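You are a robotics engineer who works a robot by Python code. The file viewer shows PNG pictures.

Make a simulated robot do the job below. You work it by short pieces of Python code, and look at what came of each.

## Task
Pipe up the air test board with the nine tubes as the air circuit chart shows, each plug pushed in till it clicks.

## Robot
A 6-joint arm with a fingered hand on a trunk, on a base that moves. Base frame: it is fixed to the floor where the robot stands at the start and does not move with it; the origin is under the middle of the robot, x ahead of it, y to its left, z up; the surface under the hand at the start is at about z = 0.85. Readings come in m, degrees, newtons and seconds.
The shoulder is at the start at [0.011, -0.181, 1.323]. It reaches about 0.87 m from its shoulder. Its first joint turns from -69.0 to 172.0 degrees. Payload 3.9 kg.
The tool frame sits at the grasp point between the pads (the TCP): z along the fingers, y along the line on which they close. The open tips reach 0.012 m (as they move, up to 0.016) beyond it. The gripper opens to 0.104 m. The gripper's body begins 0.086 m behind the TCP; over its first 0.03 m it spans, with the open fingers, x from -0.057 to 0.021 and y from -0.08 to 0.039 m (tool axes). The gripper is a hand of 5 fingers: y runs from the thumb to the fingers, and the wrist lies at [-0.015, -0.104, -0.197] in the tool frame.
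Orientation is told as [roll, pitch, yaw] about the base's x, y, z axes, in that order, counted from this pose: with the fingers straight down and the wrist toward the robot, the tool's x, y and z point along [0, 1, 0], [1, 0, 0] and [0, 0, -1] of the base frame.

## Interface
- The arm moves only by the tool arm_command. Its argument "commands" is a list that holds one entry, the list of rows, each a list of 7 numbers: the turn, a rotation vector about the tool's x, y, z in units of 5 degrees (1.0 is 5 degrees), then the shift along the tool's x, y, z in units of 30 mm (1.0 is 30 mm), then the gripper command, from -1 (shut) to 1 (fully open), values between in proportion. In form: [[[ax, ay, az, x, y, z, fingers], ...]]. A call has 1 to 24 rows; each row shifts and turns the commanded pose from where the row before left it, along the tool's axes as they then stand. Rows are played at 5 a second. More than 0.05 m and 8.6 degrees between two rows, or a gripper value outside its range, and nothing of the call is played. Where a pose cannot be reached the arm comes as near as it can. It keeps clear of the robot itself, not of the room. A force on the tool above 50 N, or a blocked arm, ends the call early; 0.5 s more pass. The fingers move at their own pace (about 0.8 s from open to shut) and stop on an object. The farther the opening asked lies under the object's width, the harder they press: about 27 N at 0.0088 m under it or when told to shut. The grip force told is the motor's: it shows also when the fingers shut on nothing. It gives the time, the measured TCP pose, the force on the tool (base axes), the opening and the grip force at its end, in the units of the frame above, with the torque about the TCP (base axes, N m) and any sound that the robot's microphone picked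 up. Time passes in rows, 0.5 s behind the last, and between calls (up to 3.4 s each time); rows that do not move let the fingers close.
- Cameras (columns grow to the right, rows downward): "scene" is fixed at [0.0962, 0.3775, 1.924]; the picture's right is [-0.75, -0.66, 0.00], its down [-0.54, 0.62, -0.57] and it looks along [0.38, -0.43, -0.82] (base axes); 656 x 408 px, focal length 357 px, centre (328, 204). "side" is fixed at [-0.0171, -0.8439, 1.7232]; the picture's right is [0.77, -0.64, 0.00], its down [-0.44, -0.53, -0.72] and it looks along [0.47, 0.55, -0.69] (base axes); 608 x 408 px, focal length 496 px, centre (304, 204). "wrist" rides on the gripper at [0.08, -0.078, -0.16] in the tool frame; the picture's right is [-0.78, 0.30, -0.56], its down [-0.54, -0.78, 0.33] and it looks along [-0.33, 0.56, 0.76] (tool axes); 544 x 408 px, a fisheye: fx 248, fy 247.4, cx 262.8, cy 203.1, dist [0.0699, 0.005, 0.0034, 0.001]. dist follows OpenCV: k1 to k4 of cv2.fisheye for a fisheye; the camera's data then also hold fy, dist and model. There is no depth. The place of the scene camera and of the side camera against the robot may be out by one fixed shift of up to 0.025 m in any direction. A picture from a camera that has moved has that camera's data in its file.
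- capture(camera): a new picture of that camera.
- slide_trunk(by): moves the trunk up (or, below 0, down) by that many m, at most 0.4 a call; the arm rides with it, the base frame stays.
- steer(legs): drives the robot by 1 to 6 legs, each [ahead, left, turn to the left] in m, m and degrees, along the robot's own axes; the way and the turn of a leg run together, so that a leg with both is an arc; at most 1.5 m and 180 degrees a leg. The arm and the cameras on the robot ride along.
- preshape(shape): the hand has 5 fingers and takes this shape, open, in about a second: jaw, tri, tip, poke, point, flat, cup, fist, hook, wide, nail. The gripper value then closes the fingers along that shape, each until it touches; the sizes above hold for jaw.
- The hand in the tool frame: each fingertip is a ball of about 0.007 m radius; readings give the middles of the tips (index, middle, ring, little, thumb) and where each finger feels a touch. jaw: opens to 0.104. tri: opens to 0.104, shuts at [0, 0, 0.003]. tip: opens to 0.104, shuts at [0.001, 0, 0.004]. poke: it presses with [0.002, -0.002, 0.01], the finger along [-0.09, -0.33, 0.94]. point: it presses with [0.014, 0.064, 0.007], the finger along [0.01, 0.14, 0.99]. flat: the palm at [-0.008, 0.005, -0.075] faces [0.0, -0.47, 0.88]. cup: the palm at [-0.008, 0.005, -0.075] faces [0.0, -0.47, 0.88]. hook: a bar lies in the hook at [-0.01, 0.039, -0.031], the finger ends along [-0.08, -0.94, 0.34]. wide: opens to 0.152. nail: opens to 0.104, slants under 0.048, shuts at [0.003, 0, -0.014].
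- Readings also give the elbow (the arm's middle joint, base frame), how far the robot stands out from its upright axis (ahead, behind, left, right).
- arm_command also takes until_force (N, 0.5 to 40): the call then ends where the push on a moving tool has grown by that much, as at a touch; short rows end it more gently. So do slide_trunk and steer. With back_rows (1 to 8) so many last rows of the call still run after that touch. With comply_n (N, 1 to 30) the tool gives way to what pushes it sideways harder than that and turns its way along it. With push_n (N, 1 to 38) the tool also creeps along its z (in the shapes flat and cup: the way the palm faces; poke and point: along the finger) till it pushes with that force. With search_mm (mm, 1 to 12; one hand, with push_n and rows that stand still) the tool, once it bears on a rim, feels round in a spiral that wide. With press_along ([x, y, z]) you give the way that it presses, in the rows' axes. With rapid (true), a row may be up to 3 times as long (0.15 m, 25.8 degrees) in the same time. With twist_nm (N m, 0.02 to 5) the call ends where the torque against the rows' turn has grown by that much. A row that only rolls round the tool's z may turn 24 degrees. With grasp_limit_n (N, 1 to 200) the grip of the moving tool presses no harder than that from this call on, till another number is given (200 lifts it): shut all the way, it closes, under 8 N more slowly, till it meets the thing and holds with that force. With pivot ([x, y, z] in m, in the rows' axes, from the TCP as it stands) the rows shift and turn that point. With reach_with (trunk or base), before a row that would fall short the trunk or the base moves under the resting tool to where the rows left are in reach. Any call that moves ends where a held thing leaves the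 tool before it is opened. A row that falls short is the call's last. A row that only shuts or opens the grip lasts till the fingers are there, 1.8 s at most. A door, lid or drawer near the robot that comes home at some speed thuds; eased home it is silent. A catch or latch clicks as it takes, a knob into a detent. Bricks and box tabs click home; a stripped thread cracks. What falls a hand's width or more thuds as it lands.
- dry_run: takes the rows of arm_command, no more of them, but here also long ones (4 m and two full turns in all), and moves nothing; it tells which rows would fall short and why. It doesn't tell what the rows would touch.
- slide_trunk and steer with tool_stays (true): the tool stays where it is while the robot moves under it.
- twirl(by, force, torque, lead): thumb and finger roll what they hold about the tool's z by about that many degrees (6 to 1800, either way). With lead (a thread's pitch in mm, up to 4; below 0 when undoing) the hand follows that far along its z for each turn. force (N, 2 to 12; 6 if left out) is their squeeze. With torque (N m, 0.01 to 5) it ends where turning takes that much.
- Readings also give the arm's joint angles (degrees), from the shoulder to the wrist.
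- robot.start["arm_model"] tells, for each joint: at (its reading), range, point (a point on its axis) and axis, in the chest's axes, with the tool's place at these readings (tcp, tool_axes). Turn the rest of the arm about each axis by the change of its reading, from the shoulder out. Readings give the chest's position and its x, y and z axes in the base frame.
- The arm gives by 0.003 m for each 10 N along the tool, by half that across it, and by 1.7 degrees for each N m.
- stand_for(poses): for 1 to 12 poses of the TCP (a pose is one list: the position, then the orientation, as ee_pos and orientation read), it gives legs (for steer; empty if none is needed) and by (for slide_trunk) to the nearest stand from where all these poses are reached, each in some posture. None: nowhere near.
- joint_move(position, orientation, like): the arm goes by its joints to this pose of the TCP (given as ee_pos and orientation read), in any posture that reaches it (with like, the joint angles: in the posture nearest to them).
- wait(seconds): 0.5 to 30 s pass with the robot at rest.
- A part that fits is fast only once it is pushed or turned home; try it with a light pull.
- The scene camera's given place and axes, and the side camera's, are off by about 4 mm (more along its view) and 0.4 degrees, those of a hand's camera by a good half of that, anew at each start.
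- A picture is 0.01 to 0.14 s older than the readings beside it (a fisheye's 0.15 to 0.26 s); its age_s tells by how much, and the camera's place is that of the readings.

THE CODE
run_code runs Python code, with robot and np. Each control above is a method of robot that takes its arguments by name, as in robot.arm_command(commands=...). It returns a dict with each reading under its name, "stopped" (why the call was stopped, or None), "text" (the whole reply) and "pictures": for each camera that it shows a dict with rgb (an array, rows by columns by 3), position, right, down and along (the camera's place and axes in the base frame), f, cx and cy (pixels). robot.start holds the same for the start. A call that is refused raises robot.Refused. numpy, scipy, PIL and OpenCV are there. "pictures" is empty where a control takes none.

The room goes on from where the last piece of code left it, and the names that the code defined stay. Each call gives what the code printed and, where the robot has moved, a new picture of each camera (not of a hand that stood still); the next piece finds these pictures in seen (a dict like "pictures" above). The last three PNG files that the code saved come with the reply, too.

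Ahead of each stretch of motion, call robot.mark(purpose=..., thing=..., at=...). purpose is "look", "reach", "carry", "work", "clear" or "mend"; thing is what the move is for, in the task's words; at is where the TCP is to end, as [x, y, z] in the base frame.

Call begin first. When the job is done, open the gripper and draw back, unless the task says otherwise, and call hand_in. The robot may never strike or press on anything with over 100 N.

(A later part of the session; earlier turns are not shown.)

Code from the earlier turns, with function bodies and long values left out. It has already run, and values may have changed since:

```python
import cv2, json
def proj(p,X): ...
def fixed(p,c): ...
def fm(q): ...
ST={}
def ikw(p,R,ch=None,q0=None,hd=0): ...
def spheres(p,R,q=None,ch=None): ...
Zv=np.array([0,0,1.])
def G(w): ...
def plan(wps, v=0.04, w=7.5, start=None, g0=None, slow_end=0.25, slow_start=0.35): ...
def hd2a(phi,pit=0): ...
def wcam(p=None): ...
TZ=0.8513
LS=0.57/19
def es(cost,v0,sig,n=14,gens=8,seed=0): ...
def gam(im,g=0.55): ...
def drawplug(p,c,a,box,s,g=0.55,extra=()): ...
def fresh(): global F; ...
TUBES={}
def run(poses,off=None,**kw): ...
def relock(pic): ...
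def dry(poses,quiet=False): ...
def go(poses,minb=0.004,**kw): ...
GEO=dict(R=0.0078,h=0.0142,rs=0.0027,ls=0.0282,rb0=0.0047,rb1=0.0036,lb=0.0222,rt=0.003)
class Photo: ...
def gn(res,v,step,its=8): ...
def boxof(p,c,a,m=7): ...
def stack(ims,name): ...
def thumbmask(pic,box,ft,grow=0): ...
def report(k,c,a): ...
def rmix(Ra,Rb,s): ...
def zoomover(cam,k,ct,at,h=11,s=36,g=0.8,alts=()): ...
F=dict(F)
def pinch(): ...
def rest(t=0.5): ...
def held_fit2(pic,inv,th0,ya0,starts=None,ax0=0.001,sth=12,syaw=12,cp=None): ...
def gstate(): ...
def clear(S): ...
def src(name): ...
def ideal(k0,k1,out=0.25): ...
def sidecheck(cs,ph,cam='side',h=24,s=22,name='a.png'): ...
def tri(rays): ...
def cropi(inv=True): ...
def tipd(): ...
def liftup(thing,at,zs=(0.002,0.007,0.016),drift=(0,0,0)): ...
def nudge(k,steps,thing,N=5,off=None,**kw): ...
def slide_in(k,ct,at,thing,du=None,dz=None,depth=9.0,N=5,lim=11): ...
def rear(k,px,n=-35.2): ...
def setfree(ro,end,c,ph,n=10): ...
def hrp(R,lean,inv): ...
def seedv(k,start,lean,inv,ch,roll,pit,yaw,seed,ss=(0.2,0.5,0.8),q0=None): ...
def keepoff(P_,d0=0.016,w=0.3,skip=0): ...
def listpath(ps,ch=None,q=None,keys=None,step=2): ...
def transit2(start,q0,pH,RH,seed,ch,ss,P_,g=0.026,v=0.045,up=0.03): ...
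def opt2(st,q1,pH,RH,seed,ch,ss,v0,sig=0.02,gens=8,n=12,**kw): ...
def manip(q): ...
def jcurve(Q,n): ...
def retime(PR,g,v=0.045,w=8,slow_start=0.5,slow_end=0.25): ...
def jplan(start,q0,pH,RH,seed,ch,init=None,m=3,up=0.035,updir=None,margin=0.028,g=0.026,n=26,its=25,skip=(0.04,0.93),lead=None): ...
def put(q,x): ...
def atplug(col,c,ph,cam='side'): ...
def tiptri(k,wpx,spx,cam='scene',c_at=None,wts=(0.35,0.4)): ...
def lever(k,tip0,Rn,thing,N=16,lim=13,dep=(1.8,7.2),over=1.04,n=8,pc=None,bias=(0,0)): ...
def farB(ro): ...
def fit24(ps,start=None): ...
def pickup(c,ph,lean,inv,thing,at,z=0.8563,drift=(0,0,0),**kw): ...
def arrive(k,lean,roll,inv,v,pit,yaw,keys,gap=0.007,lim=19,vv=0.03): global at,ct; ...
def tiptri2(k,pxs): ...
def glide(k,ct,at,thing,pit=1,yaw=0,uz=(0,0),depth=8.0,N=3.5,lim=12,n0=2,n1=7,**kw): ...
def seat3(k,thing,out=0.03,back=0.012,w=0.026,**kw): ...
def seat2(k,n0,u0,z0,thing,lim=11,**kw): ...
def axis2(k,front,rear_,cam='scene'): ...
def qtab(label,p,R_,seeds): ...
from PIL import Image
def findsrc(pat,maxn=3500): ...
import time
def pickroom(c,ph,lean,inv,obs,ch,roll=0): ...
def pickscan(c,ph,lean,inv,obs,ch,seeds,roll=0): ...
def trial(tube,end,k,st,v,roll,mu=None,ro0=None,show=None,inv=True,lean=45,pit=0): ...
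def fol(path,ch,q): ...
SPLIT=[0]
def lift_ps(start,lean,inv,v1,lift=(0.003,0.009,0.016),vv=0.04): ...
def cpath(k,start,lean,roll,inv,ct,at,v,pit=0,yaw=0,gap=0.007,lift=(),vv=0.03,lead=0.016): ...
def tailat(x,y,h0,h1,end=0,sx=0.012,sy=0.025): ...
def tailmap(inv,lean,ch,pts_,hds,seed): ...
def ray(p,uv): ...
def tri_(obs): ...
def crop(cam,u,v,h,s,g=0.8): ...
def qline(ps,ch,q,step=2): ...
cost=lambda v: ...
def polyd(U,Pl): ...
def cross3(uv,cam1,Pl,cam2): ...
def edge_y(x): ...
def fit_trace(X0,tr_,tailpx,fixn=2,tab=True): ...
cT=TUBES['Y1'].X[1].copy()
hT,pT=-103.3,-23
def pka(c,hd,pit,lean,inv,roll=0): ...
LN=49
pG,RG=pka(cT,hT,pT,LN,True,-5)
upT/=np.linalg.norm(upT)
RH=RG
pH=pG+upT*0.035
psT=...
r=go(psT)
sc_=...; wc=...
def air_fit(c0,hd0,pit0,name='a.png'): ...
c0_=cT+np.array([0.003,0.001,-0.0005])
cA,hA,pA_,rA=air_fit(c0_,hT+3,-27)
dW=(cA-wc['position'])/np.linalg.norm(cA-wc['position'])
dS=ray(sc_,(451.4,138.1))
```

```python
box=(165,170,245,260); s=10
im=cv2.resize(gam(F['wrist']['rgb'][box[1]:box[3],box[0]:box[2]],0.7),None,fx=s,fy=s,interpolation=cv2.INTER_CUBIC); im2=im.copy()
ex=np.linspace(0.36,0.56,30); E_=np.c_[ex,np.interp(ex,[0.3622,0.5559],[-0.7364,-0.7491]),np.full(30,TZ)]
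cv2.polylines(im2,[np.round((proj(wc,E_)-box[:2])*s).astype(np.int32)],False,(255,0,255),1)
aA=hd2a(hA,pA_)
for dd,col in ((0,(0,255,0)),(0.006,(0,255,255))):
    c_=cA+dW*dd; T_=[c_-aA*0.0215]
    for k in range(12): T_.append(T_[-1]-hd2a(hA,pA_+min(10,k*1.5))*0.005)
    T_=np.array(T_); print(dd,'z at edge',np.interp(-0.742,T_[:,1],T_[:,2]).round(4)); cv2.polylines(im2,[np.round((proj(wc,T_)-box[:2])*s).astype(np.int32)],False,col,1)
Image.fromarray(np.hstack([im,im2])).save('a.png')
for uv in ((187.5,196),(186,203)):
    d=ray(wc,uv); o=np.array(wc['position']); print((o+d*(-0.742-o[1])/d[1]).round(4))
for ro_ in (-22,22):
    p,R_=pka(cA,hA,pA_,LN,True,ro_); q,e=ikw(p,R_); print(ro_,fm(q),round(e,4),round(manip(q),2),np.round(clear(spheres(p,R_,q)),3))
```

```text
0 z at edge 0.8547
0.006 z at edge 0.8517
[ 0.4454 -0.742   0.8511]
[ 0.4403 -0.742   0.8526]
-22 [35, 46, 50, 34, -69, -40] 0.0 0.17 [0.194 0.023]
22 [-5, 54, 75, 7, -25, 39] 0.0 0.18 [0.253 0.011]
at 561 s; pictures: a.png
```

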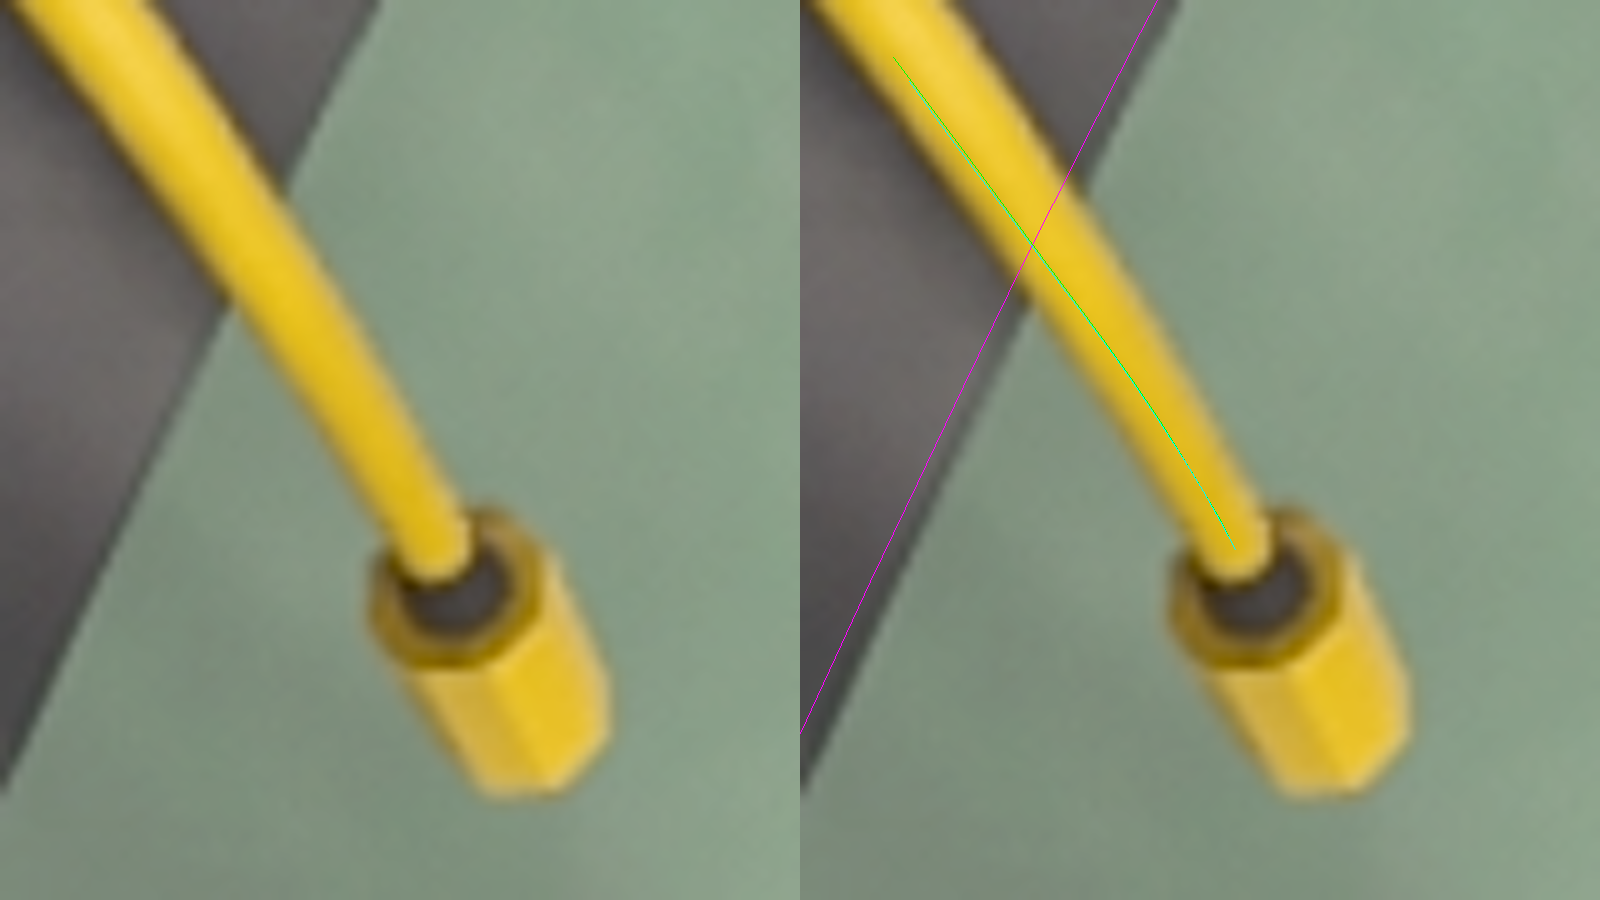

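```python
cA=np.array([0.4375,-0.7958,0.8296]); pG,RG=pka(cA,hA,pA_,LN,True,-21); aA=hd2a(hA,pA_); uG=-RG[:,2]-aA*(-RG[:,2]@aA); uG/=np.linalg.norm(uG)
ps=plan([(pG+uG*0.026,rmix(ST['R'],RG,0.8),G(0.027)),(pG+uG*0.012,RG,G(0.027)),(pG,RG,G(0.027))],v=0.014,w=4.5); print(len(ps))
robot.mark(purpose='reach',thing='yellow tube other plug',at=[float(x) for x in pG])
r=go(ps)
if r and not r['stopped']:
    rest(); fresh(); relock(F['wrist']); gstate()
    cA2,hA2,pA2,rA2=air_fit(cA,hA,pA_); c_t=ST['R'].T@(cA2-ST['p']); a_t=ST['R'].T@hd2a(hA2,pA2); print('tool',(c_t*1000).round(1),'th %.1f ya %.1f'%(np.degrees(np.arctan2(a_t[2],-a_t[0])),np.degrees(np.arcsin(a_t[1]))),'prior',(ST['R'].T@(cA-ST['p'])*1000).round(1))
```

```text
7
rows 7 ikerr 0.0000 limit margin 47 maxdq 7 board 0.192 table 0.024 min j4 50 min|j6| 59 end [34, 46, 52, 35, -68, -38]
t 562.5 p [0.438, -0.794, 0.8325] o [-18.9, 18.1, 2.8] F [-0.1, 0.1, -0.9] w 0.0266 0.1 q [32, 47, 55, 35, -69, -36] | joints allow a turn about the tool's z of: [110.0, -20.0] / stops so far: 1, the hardest at 84 N
   off goal mm [-1.   1.7  0.1] deg [-0.1 -0.3 -0.2]
t 563.0 w 26.6 g 0.1 tips 41.5 [-0.3 19.6  4.3] [  0.2 -21.9   2.3] None
0.203 [ 0.4375 -0.7947  0.8291] [-97.3 -28.9 -20.2]
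0.209 [ 0.4383 -0.7973  0.8262] [-97.6 -28.5  24.1]
0.206 [ 0.4378 -0.7958  0.8279] [-97.4 -29.   24.4]
0.206 [ 0.4376 -0.7953  0.8285] [-97.4 -29.1  24.9]
tool [ 0.7 -0.1  2.1] th 49.4 ya 0.3 prior [-0.5 -0.3  2.1]
at 563 s; pictures: scene, wrist, side, a.png
```

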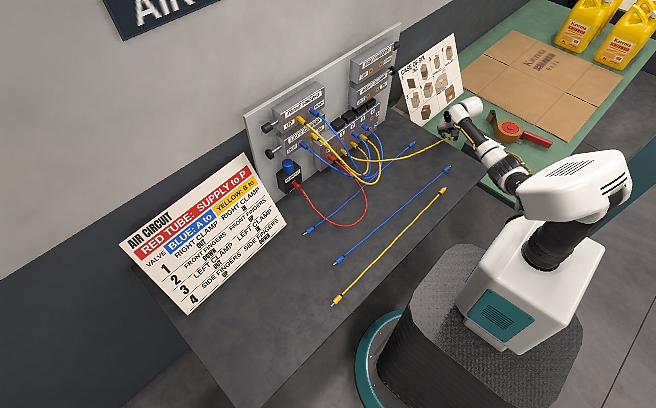

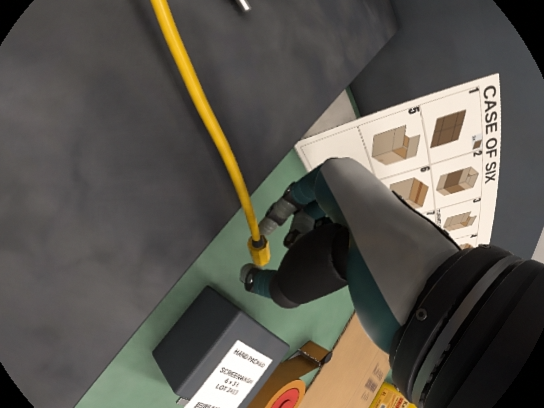

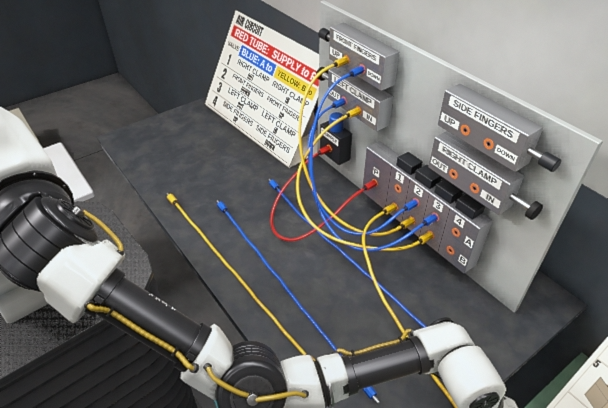

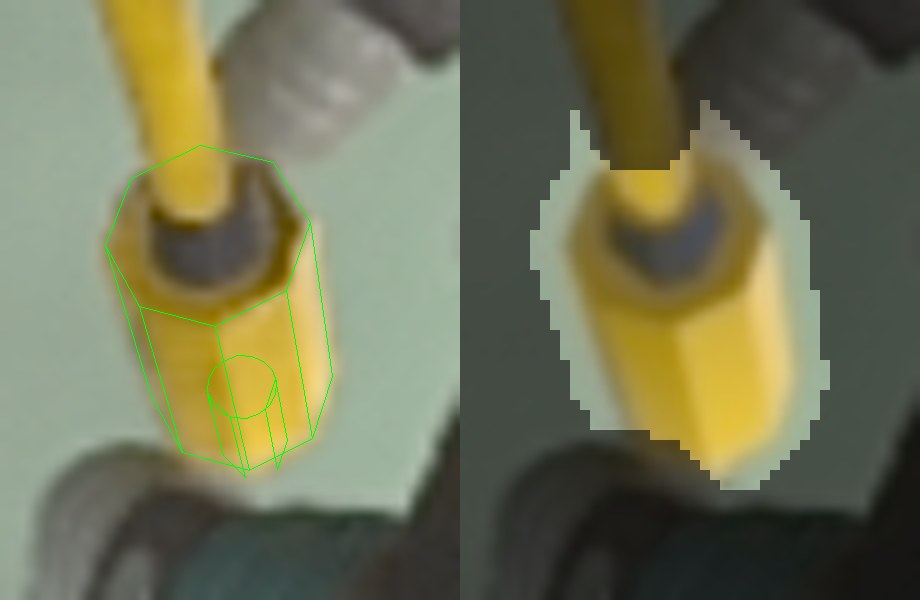

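```python
roY=TUBES['Y1'].copy(); roY.r[0]=0.003; roY.mem=[]; d_=cA-roY.X[1]; roY.X[:8]+=d_*np.linspace(1,0,8)[:,None]; roY.X[0]=cA+aA*LS; roY.X[1]=cA; TUBES['Y1'].X=roY.X.copy()
st2=(ST['p'].copy(),ST['R'].copy()); q2=ST['q'].copy(); SPLIT[0]=0
v2=np.array([0.44,-0.775,0.875,-95,-32,5, 0.47,-0.69,1.0,-65,-65,28, 0.57,-0.56,1.09,-22,-82,20])
cost=lambda v: cc6('Y1',0,'RI',st2,LN,True,ST['ch'],v,-85,pit=4,q0=q2,gap=0.010,ro0=roY,lift=(),cap=(17,42))
print(cost(v2)); t_=time.time(); best=es(cost,v2,[0.01,0.008,0.008,6,6,6]+[0.015,0.02,0.02,8,7,6]*2,n=14,gens=10); print(best[0],best[1].round(3).tolist(),time.time()-t_)
out_=cc6('Y1',0,'RI',st2,LN,True,ST['ch'],best[1],-85,pit=4,q0=q2,gap=0.010,ro0=roY,lift=(),cap=(17,42),verbose=True); v2=best[1].copy(); qline(out_[0],ST['ch'],q2,3)
```

```text
39.38088775479946
9.86131526414332 [0.405, -0.776, 0.882, -88.572, -19.796, 30.797, 0.432, -0.764, 1.006, -59.878, -58.462, 31.922, 0.569, -0.639, 1.056, -6.088, -84.198, 18.447] 66.2508156299591
cost 9.86 len 0.50 pen 0.00 hook 0.36 (up 0.000 hard 0.36) hand 0.00
 pivot [23, 7, 11, 7, 2, -2, -4, -6, -8, -10, -10, -9, -8, -7, -6, -5, -3, -2, 1, 3, 6, 9, 10, 10] 
 other [-5, -5, -5, -5, -5, -6, -6, -7, -10, -12, -14, -16, -18, -19, -20, -21, -22, -23, -23, -23, -22, -21, -21, -20] far end [ 0.667 -0.359  0.93  -3.67 ]
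 twist [-12, -14, -14, -14, -14, -14, -14, -14, -13, -15, -17, -18, -19, -19, -19, -18, -16, -13, -8, -2, 6, 15, 21, 22]
 hand-tube [226, 208, 193, 180, 170, 165, 162, 160, 158, 150, 140, 132, 125, 120, 117, 117, 119, 107, 92, 83, 83, 86, 87, 81] 
 plug-tube [367, 365, 364, 361, 359, 356, 353, 349, 345, 339, 330, 316, 300, 281, 260, 239, 217, 196, 176, 158, 143, 134, 131, 129] 
 tip [279, 282, 285, 288, 290, 293, 295, 296, 295, 291, 280, 255, 226, 197, 168, 139, 113, 92, 74, 51, 39, 29, 18, 7] 
 own tube [53, 49, 48, 44, 41, 38, 36, 34, 33, 32, 33, 32, 32, 32, 32, 32, 32, 33, 34, 36, 38, 39, 40, 41] [('Y2', 14, [0.01, -0.01, 0.09]), ('B2', 14, [0.0, -0.0, 0.09]), ('Y3', 16, [0.0, -0.04, 0.1])]
rows 24 err 0.0000 margin 28 maxdq 11 board 0.034 table 0.012 plugs 0.086 j2 5 j4 59 end [46, 5, 88, -25, -86, -144] {'B4': (13, 7)}
0 [ 0.44 -0.79  0.84] [28, 47, 59, 32, -67, -34] e0.000 m0.21
3 [ 0.42 -0.79  0.86] [14, 45, 77, 8, -65, -23] e0.000 m0.29
6 [ 0.42 -0.78  0.89] [8, 40, 81, -18, -62, -22] e0.000 m0.34
9 [ 0.42 -0.77  0.95] [7, 39, 86, -30, -65, -37] e0.000 m0.34
12 [ 0.46 -0.74  1.01] [13, 37, 92, -26, -69, -69] e0.000 m0.35
15 [ 0.52 -0.69  1.04] [17, 32, 97, -21, -66, -97] e0.000 m0.37
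18 [ 0.57 -0.62  1.06] [26, 23, 99, -14, -72, -126] e0.000 m0.39
21 [ 0.61 -0.55  1.1 ] [40, 9, 94, -22, -85, -142] e0.000 m0.43
at 563 s; pictures: a.png
```

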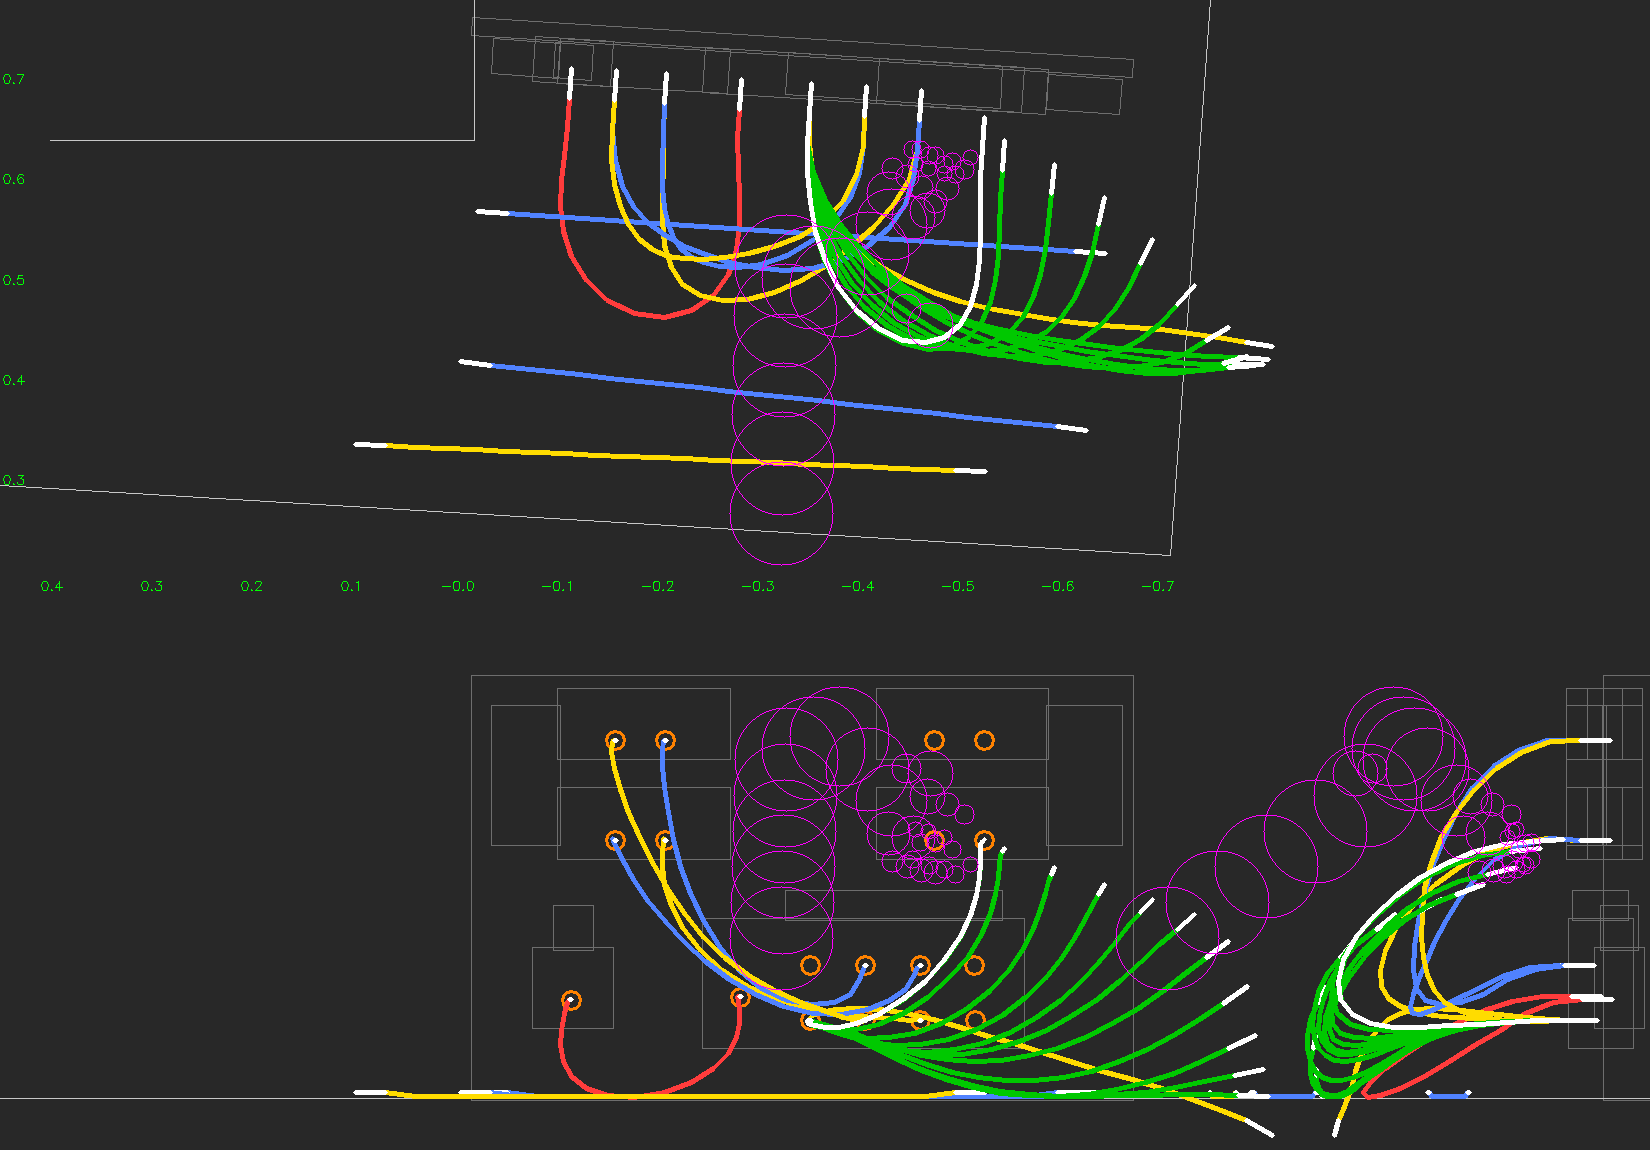

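```python
v2=np.array([0.428,-0.778,0.882,-92,-26,17, 0.45,-0.74,1.0,-60,-60,28, 0.57,-0.62,1.07,-12,-84,18])
out_=cc6('Y1',0,'RI',st2,LN,True,ST['ch'],v2,-85,pit=4,q0=q2,gap=0.010,ro0=roY,lift=(),cap=(17,42),verbose=True)
def airgrip(thing):
    p_,R_=ST['p'].copy(),ST['R'].copy(); robot.mark(purpose='reach',thing=thing,at=[float(x) for x in p_])
    r=run([(p_,R_,G(w)) for w in (0.0229,0.0198,0.0167,0.0167)],grasp_limit_n=16); gstate()
    if not (23.5<tipd()<33): return False
    r=run([(p_,R_,-1),(p_,R_,-1)],grasp_limit_n=10); gstate(); return 23.5<tipd()<28.5 and not r['stopped']
ok=airgrip('yellow tube other plug')
if ok:
    fresh(); (ct,at),im=held_fit2(F['wrist'],True,49,0,cp=pinch()); stack([im],'b.png')
```

```text
cost 16.62 len 0.47 pen 0.00 hook 0.48 (up 0.000 hard 0.37) hand 0.00
 pivot [23, 22, 18, 14, 11, 9, 8, 7, 5, 4, 3, 2, 2, 3, 3, 3, 4, 5, 6, 8, 9, 10, 10] 
 other [-4, -5, -4, -4, -4, -4, -5, -8, -10, -12, -14, -16, -17, -18, -19, -20, -21, -21, -21, -21, -21, -21, -20] far end [ 0.667 -0.359  0.93  -3.67 ]
 twist [-13, -16, -18, -20, -21, -23, -25, -26, -27, -27, -27, -26, -25, -23, -20, -17, -13, -8, -1, 7, 16, 22, 22]
 hand-tube [224, 203, 184, 166, 149, 136, 125, 117, 110, 105, 101, 98, 97, 98, 101, 108, 101, 90, 84, 84, 87, 86, 81] 
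 plug-tube [366, 363, 359, 354, 349, 343, 336, 329, 320, 310, 298, 283, 266, 248, 228, 208, 190, 173, 158, 144, 135, 131, 129] 
 tip [278, 278, 278, 278, 278, 277, 275, 273, 269, 262, 248, 222, 195, 168, 141, 116, 96, 76, 54, 41, 29, 18, 7] 
 own tube [53, 52, 50, 49, 46, 45, 43, 43, 41, 40, 39, 38, 37, 37, 37, 37, 37, 37, 38, 39, 40, 40, 41] [('Y2', 14, [0.01, -0.01, 0.09]), ('B2', 14, [0.0, -0.0, 0.09]), ('Y3', 16, [0.0, -0.04, 0.1])]
rows 23 err 0.0000 margin 28 maxdq 9 board 0.034 table 0.014 plugs 0.087 j2 5 j4 58 end [46, 5, 88, -25, -86, -144] {}
t 565.3 p [0.4379, -0.7928, 0.8332] o [-18.9, 18.1, 2.8] F [-0.4, -0.3, 0.0] w 0.0157 0.0 q [31, 47, 56, 35, -69, -36] | mean force: [0.03, -0.12, 0.2] / joints allow a turn about the tool's z of: [110.0, -20.0] / stops so far: 1, the hardest at 84 N
   off goal mm [-0.4  1.8  2. ] deg [-0.   0.   0.2]
t 565.3 w 15.7 g 0.0 tips 31.2 [ 0.  14.9  4.1] [ -0.5 -16.3   3. ] None
t 566.2 p [0.4377, -0.7954, 0.8295] o [-18.9, 18.1, 2.8] F [-0.5, -0.2, 0.2] w 0.0111 10.0 q [32, 47, 55, 35, -68, -36] | touch: [[-0.0002, 0.0071, 0.0042], -, -, -, [-0.0006, -0.0084, 0.0028]] / joints allow a turn about the tool's z of: [100.0, -10.0] / stops so far: 1, the hardest at 84 N
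   off goal mm [-0.6 -0.8 -1.7] deg [-0.   0.   0.2]
t 566.2 w 11.1 g 10.0 tips 23.8 [ 1.1 10.5  4.2] [ -0.1 -13.3   1.9] [[-0.0002, 0.0071, 0.0042], -, -, -, [-0.0006, -0.0084, 0.0028]]
held [-0.1 -0.5  2.9 50.1 -2.  40.4] cost 0.178 [(1.0, 50.1, -2.0), (1.0, 50.3, -1.6), (1.01, 49.7, -3.0), (1.01, 50.0, -1.4)]
at 566 s; pictures: scene, wrist, side, a.png, b.png
```

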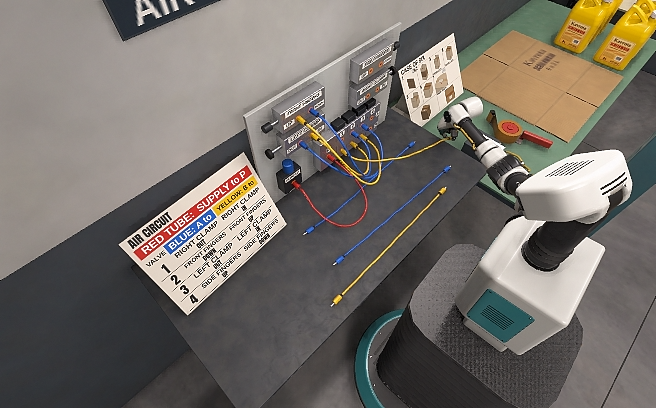

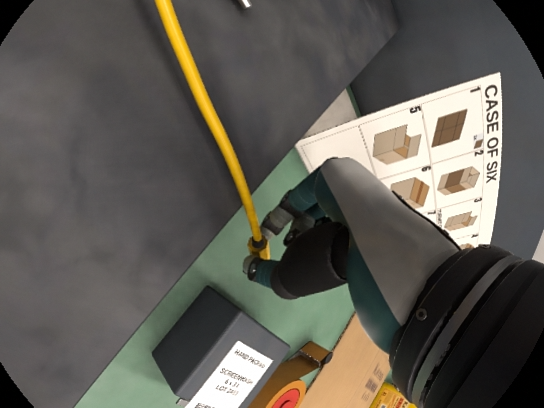

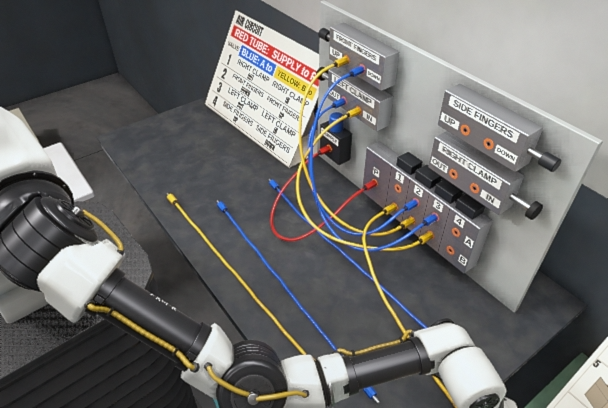

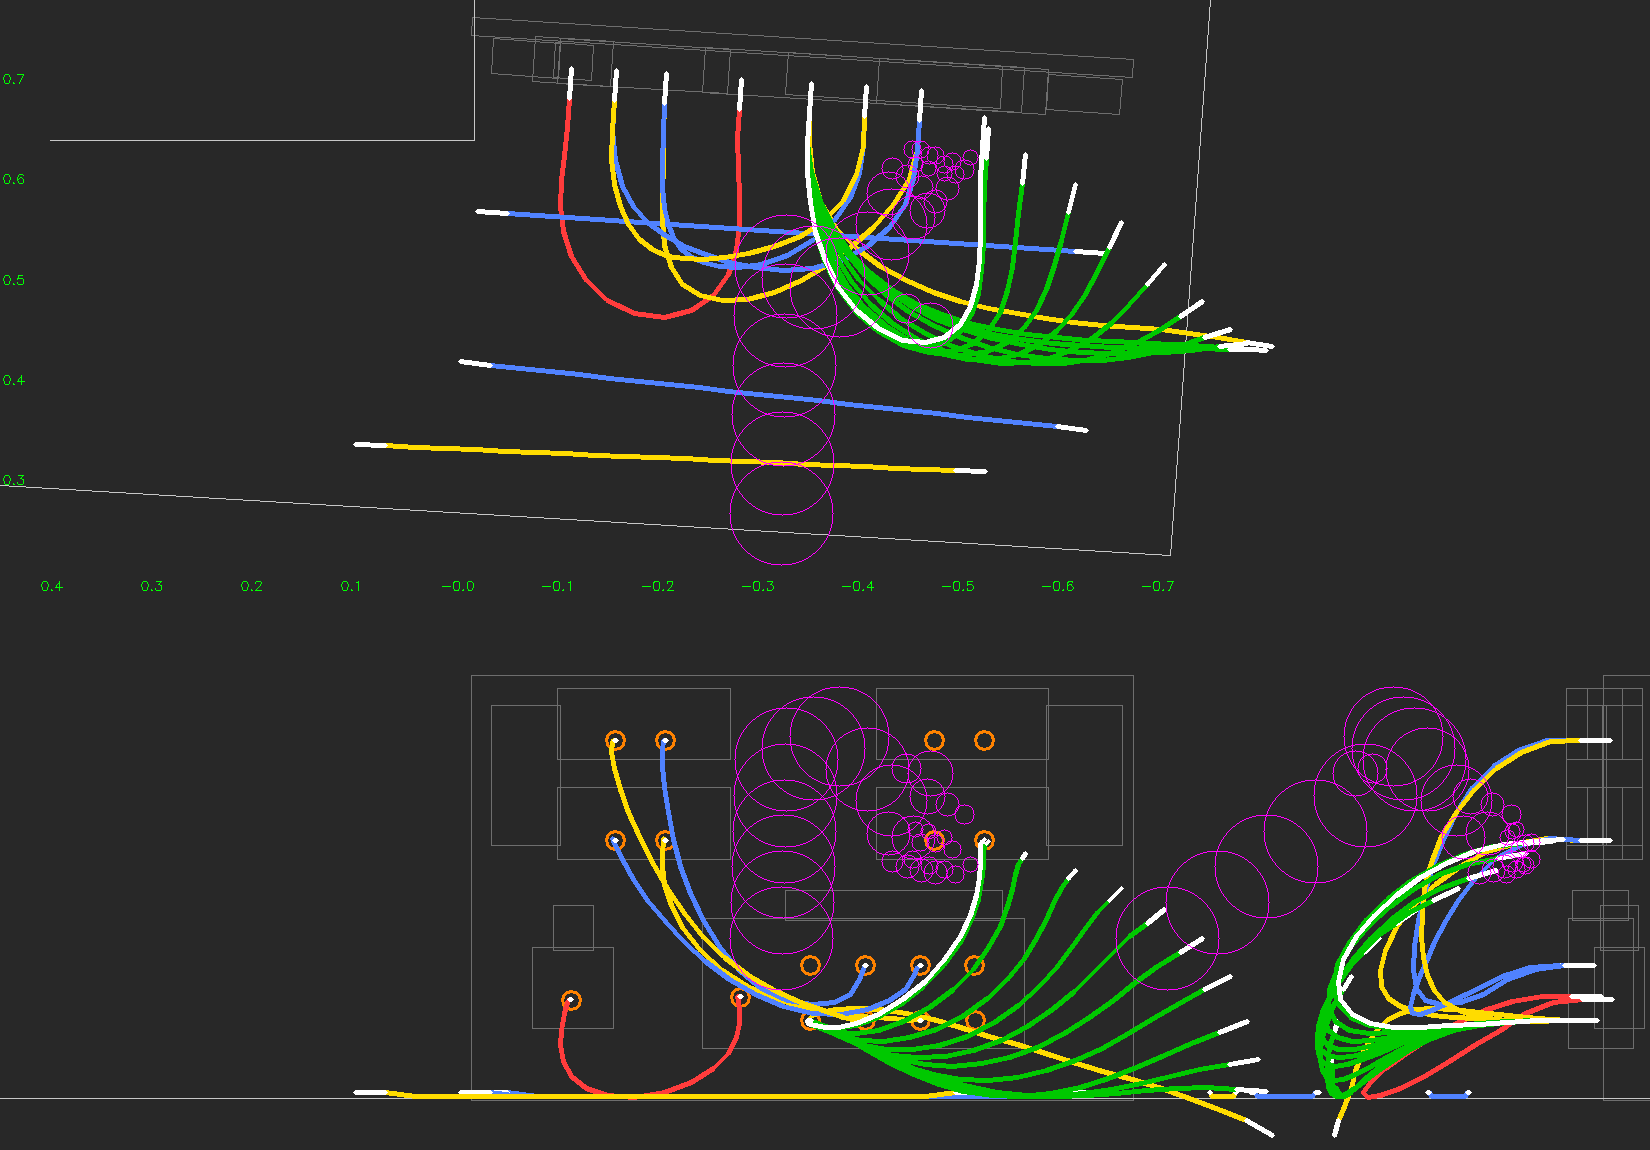

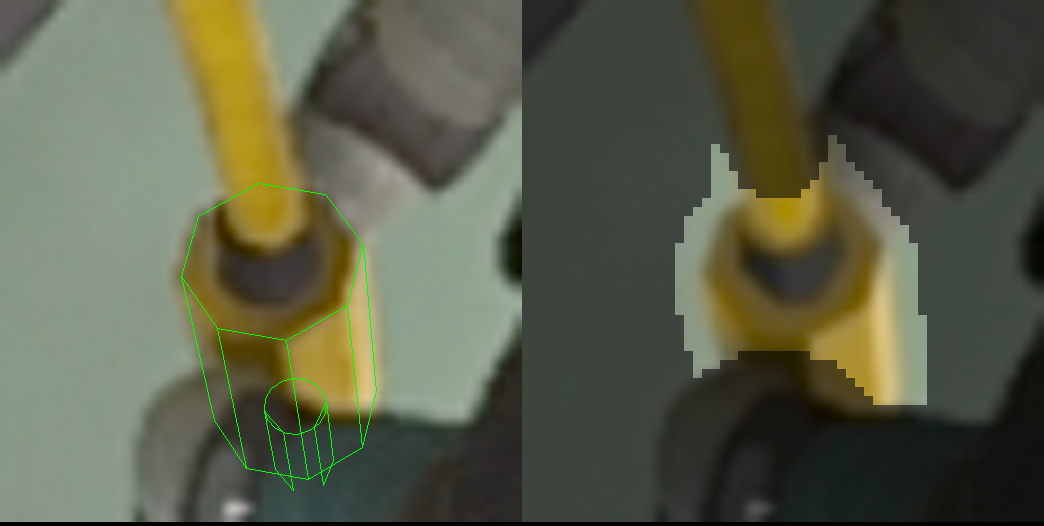

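```python
robot.mark(purpose='carry',thing='yellow tube other plug',at=[float(x) for x in out_[0][-1][0]])
r=arrive('RI',LN,-85,True,v2,4,0,['RI','RO','SU','SD','A4','B4'],gap=0.010,lim=18)
```

```text
rows 23 ikerr 0.0000 limit margin 28 maxdq 9 board 0.034 table 0.014 min j4 57 min|j6| 68 end [46, 5, 88, -25, -86, -144]
t 571.8 p [0.632, -0.5289, 1.1092] o [-88.6, 83.5, 47.0] F [0.1, -0.8, -0.4] w 0.009 17.9 q [46, 5, 88, -26, -86, -144] | touch: [[0.0005, 0.0078, 0.0044], -, -, -, [0.001, -0.0065, 0.003]] / joints allow a turn about the tool's z of: [100.0, -50.0] / stops so far: 1, the hardest at 84 N
   off goal mm [1.  0.5 1.6] deg [ 0.  -0.1  0.1]
t 571.8 w 9.0 g 17.9 tips 22.3 [ 1.1 10.5  4.2] [ -0.1 -11.8   2. ] [[0.0005, 0.0078, 0.0044], -, -, -, [0.001, -0.0065, 0.003]]
t 572.4 w 9.2 g 17.9 tips 22.1 [ 1.1 10.5  4.2] [ -0.5 -11.6   1.6] [[0.0011, 0.0081, 0.0035], -, -, -, [0.0016, -0.0073, 0.0029]]
hand [ 0.6332 -0.5279  1.109 ] shift [0.8 1.4 0. ] ['SD', 'A4', 'B4']
held [ 1.3  1.1  1.  48.6  0.9 -4.2] cost 0.376 [(1.0, 48.6, 1.1), (1.01, 48.6, 0.8), (1.41, 52.6, 4.2), (1.71, 40.1, -1.0)]
tip (n,u,z) mm [-9.7  2.7 -1.1] pitch 3.2 yaw 0.4
at 573 s; pictures: scene, wrist, side, b.png, a.png
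```

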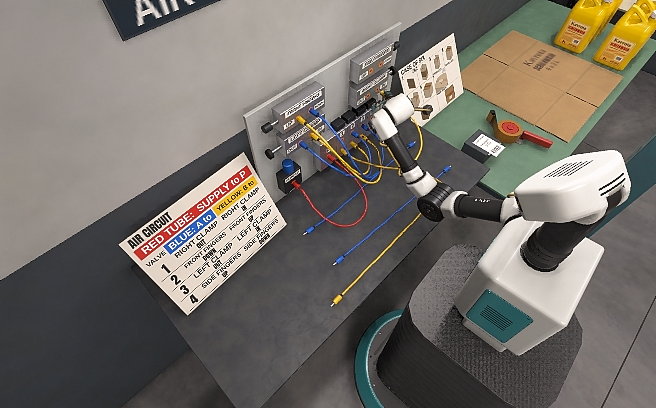

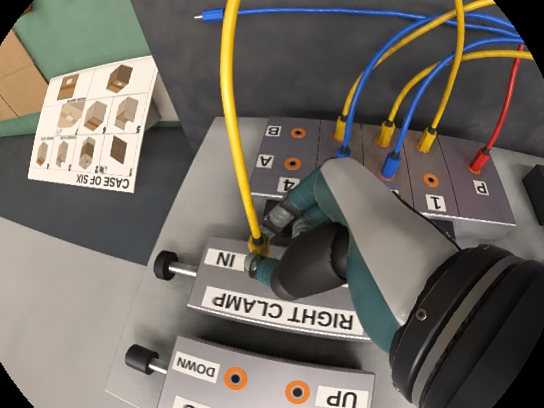

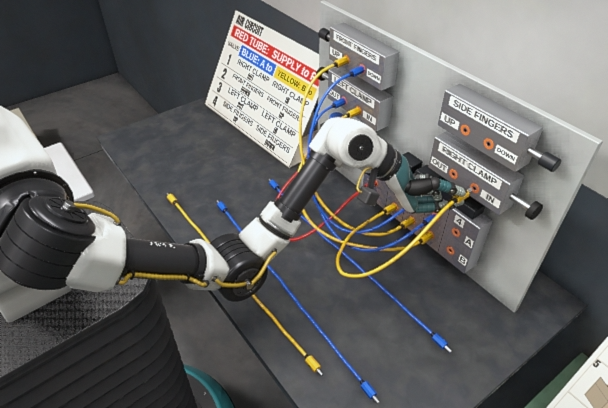

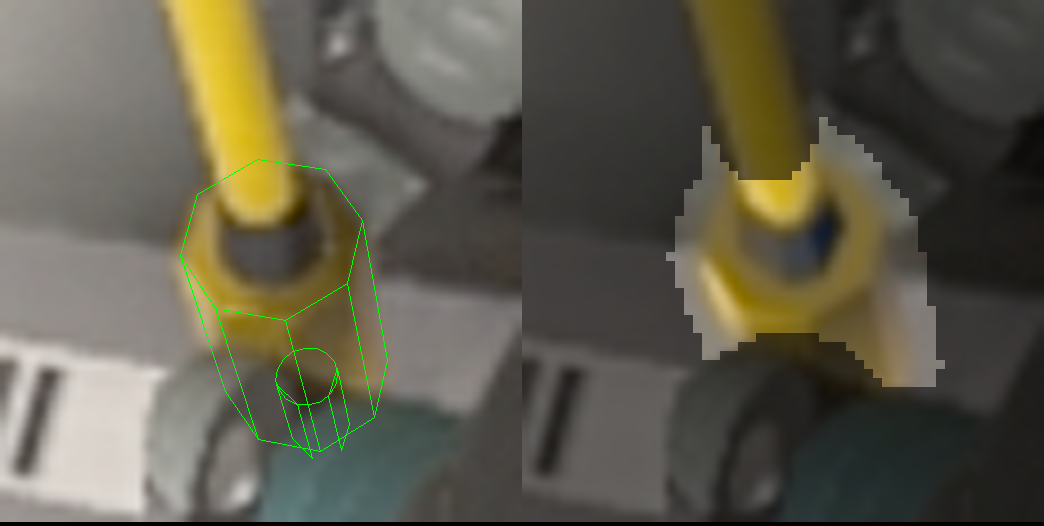

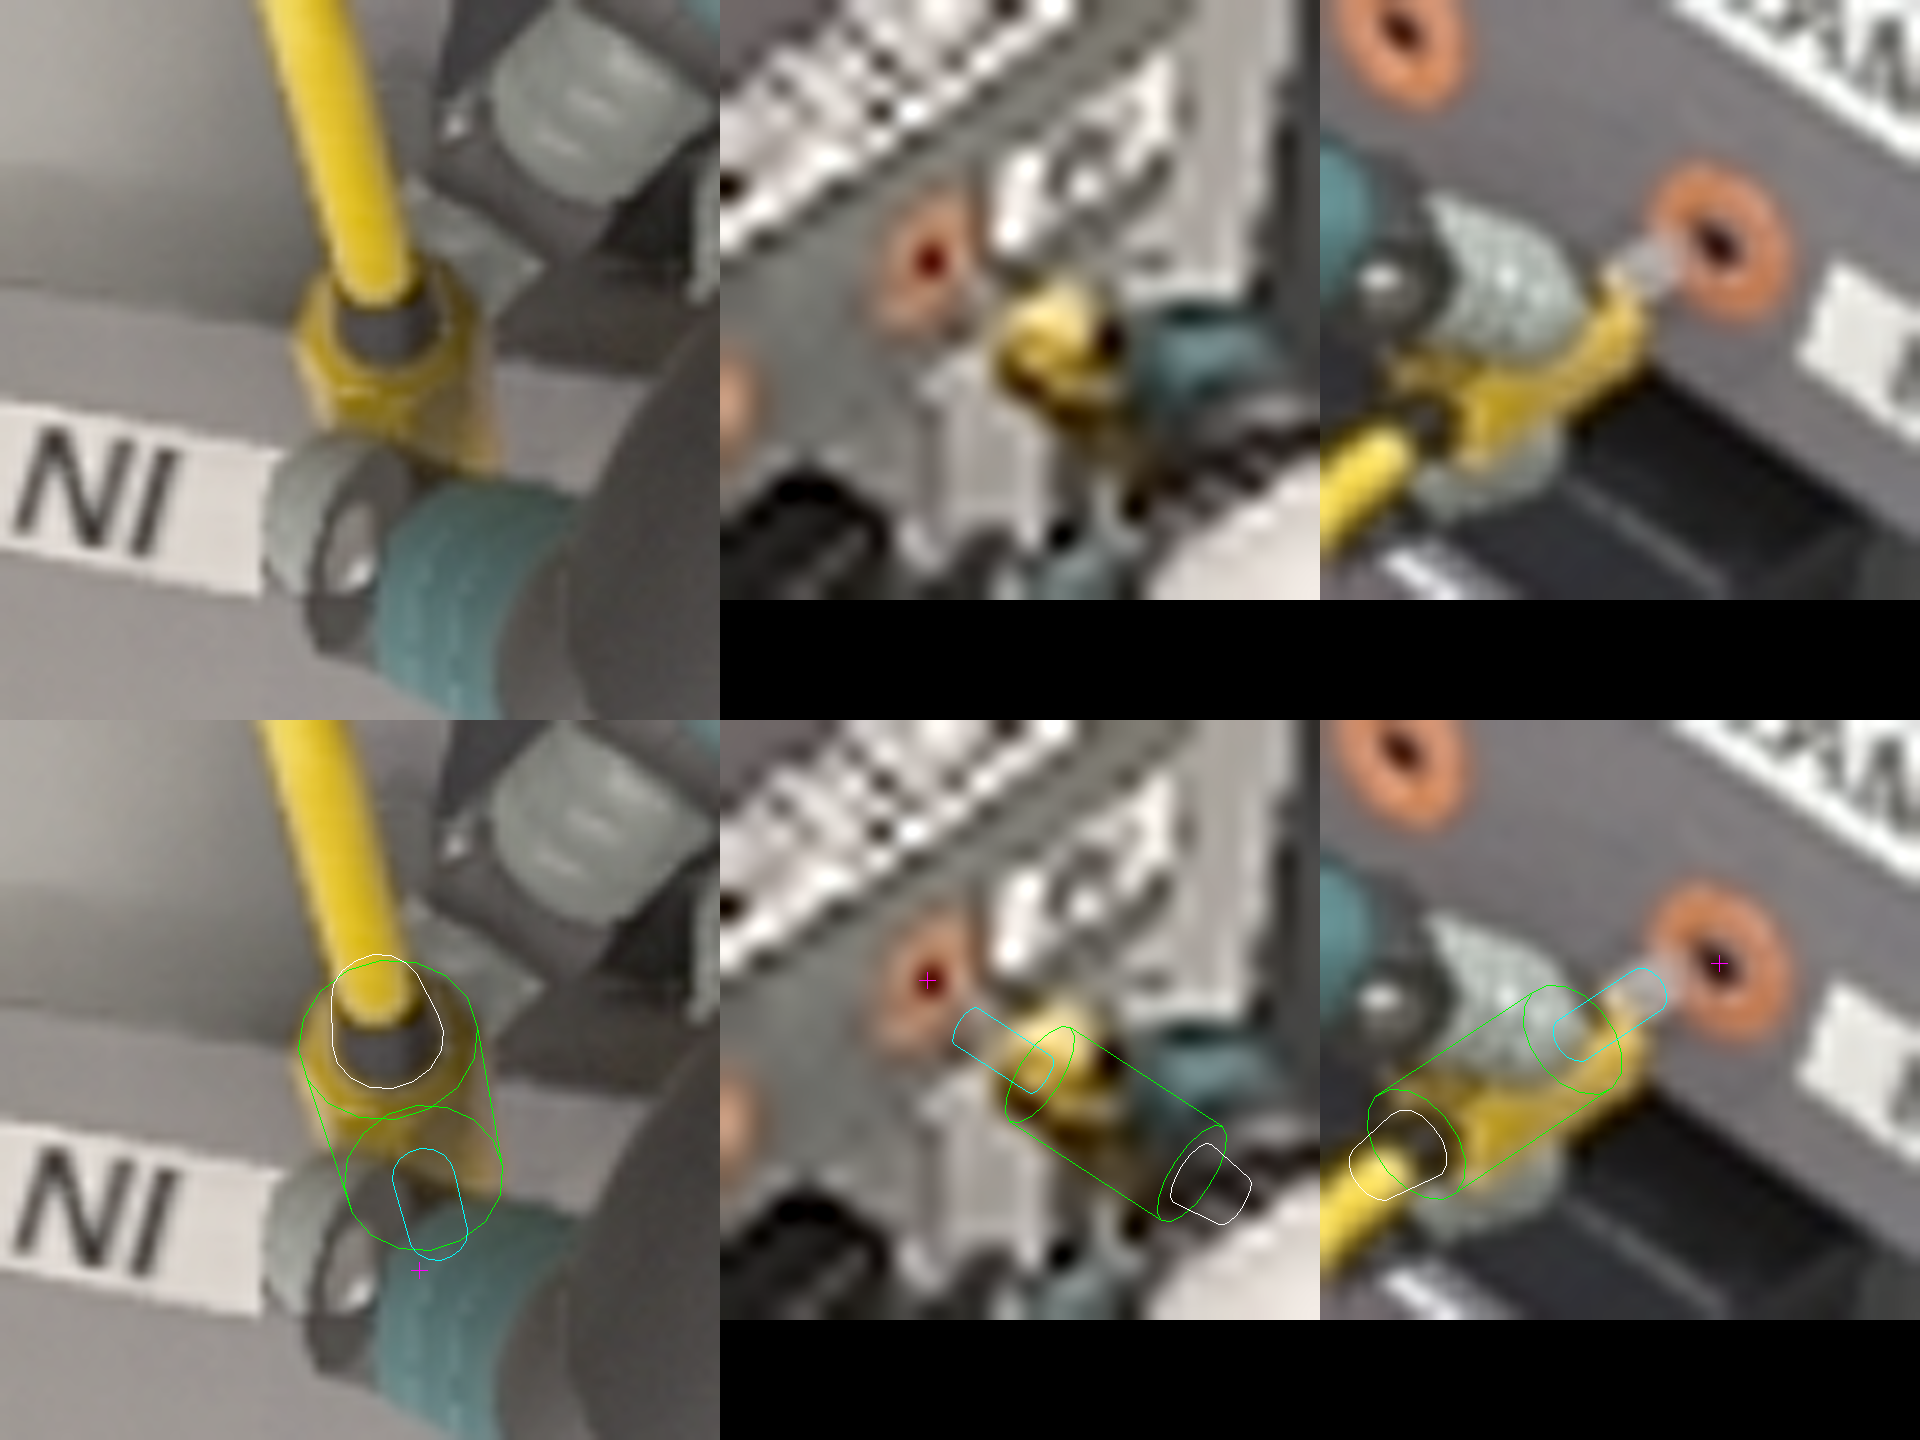

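```python
tiptri2('RI',{'wrist':(438,508),'side':(1666,258)})
tiptri2('RI',{'wrist':(438,508),'side':(1666,258),'scene':(968,285)})
wr=np.array([-0.08,0.078,0.16]); wr/=np.linalg.norm(wr); ctB=ct+wr*0.0025; report('RI',ctB,at); print(ctB*1000)
Image.fromarray(np.vstack([zoomover('side','RI',ctB,at,h=16,s=25),zoomover('scene','RI',ctB,at,h=10,s=40)])).save('c.png')
```

```text
tip [-6.2  2.3 -2.5] res [0.4 0.8 0.2 1.8]
tip [-6.9  2.2 -2.1] res [-0.2  1.1 -0.3  1.9 -1.5  1.7]
tip (n,u,z) mm [-7.4  2.3 -2. ] pitch 3.2 yaw 0.4
[0.2272 2.082  3.0596]
at 573 s; pictures: c.png
```

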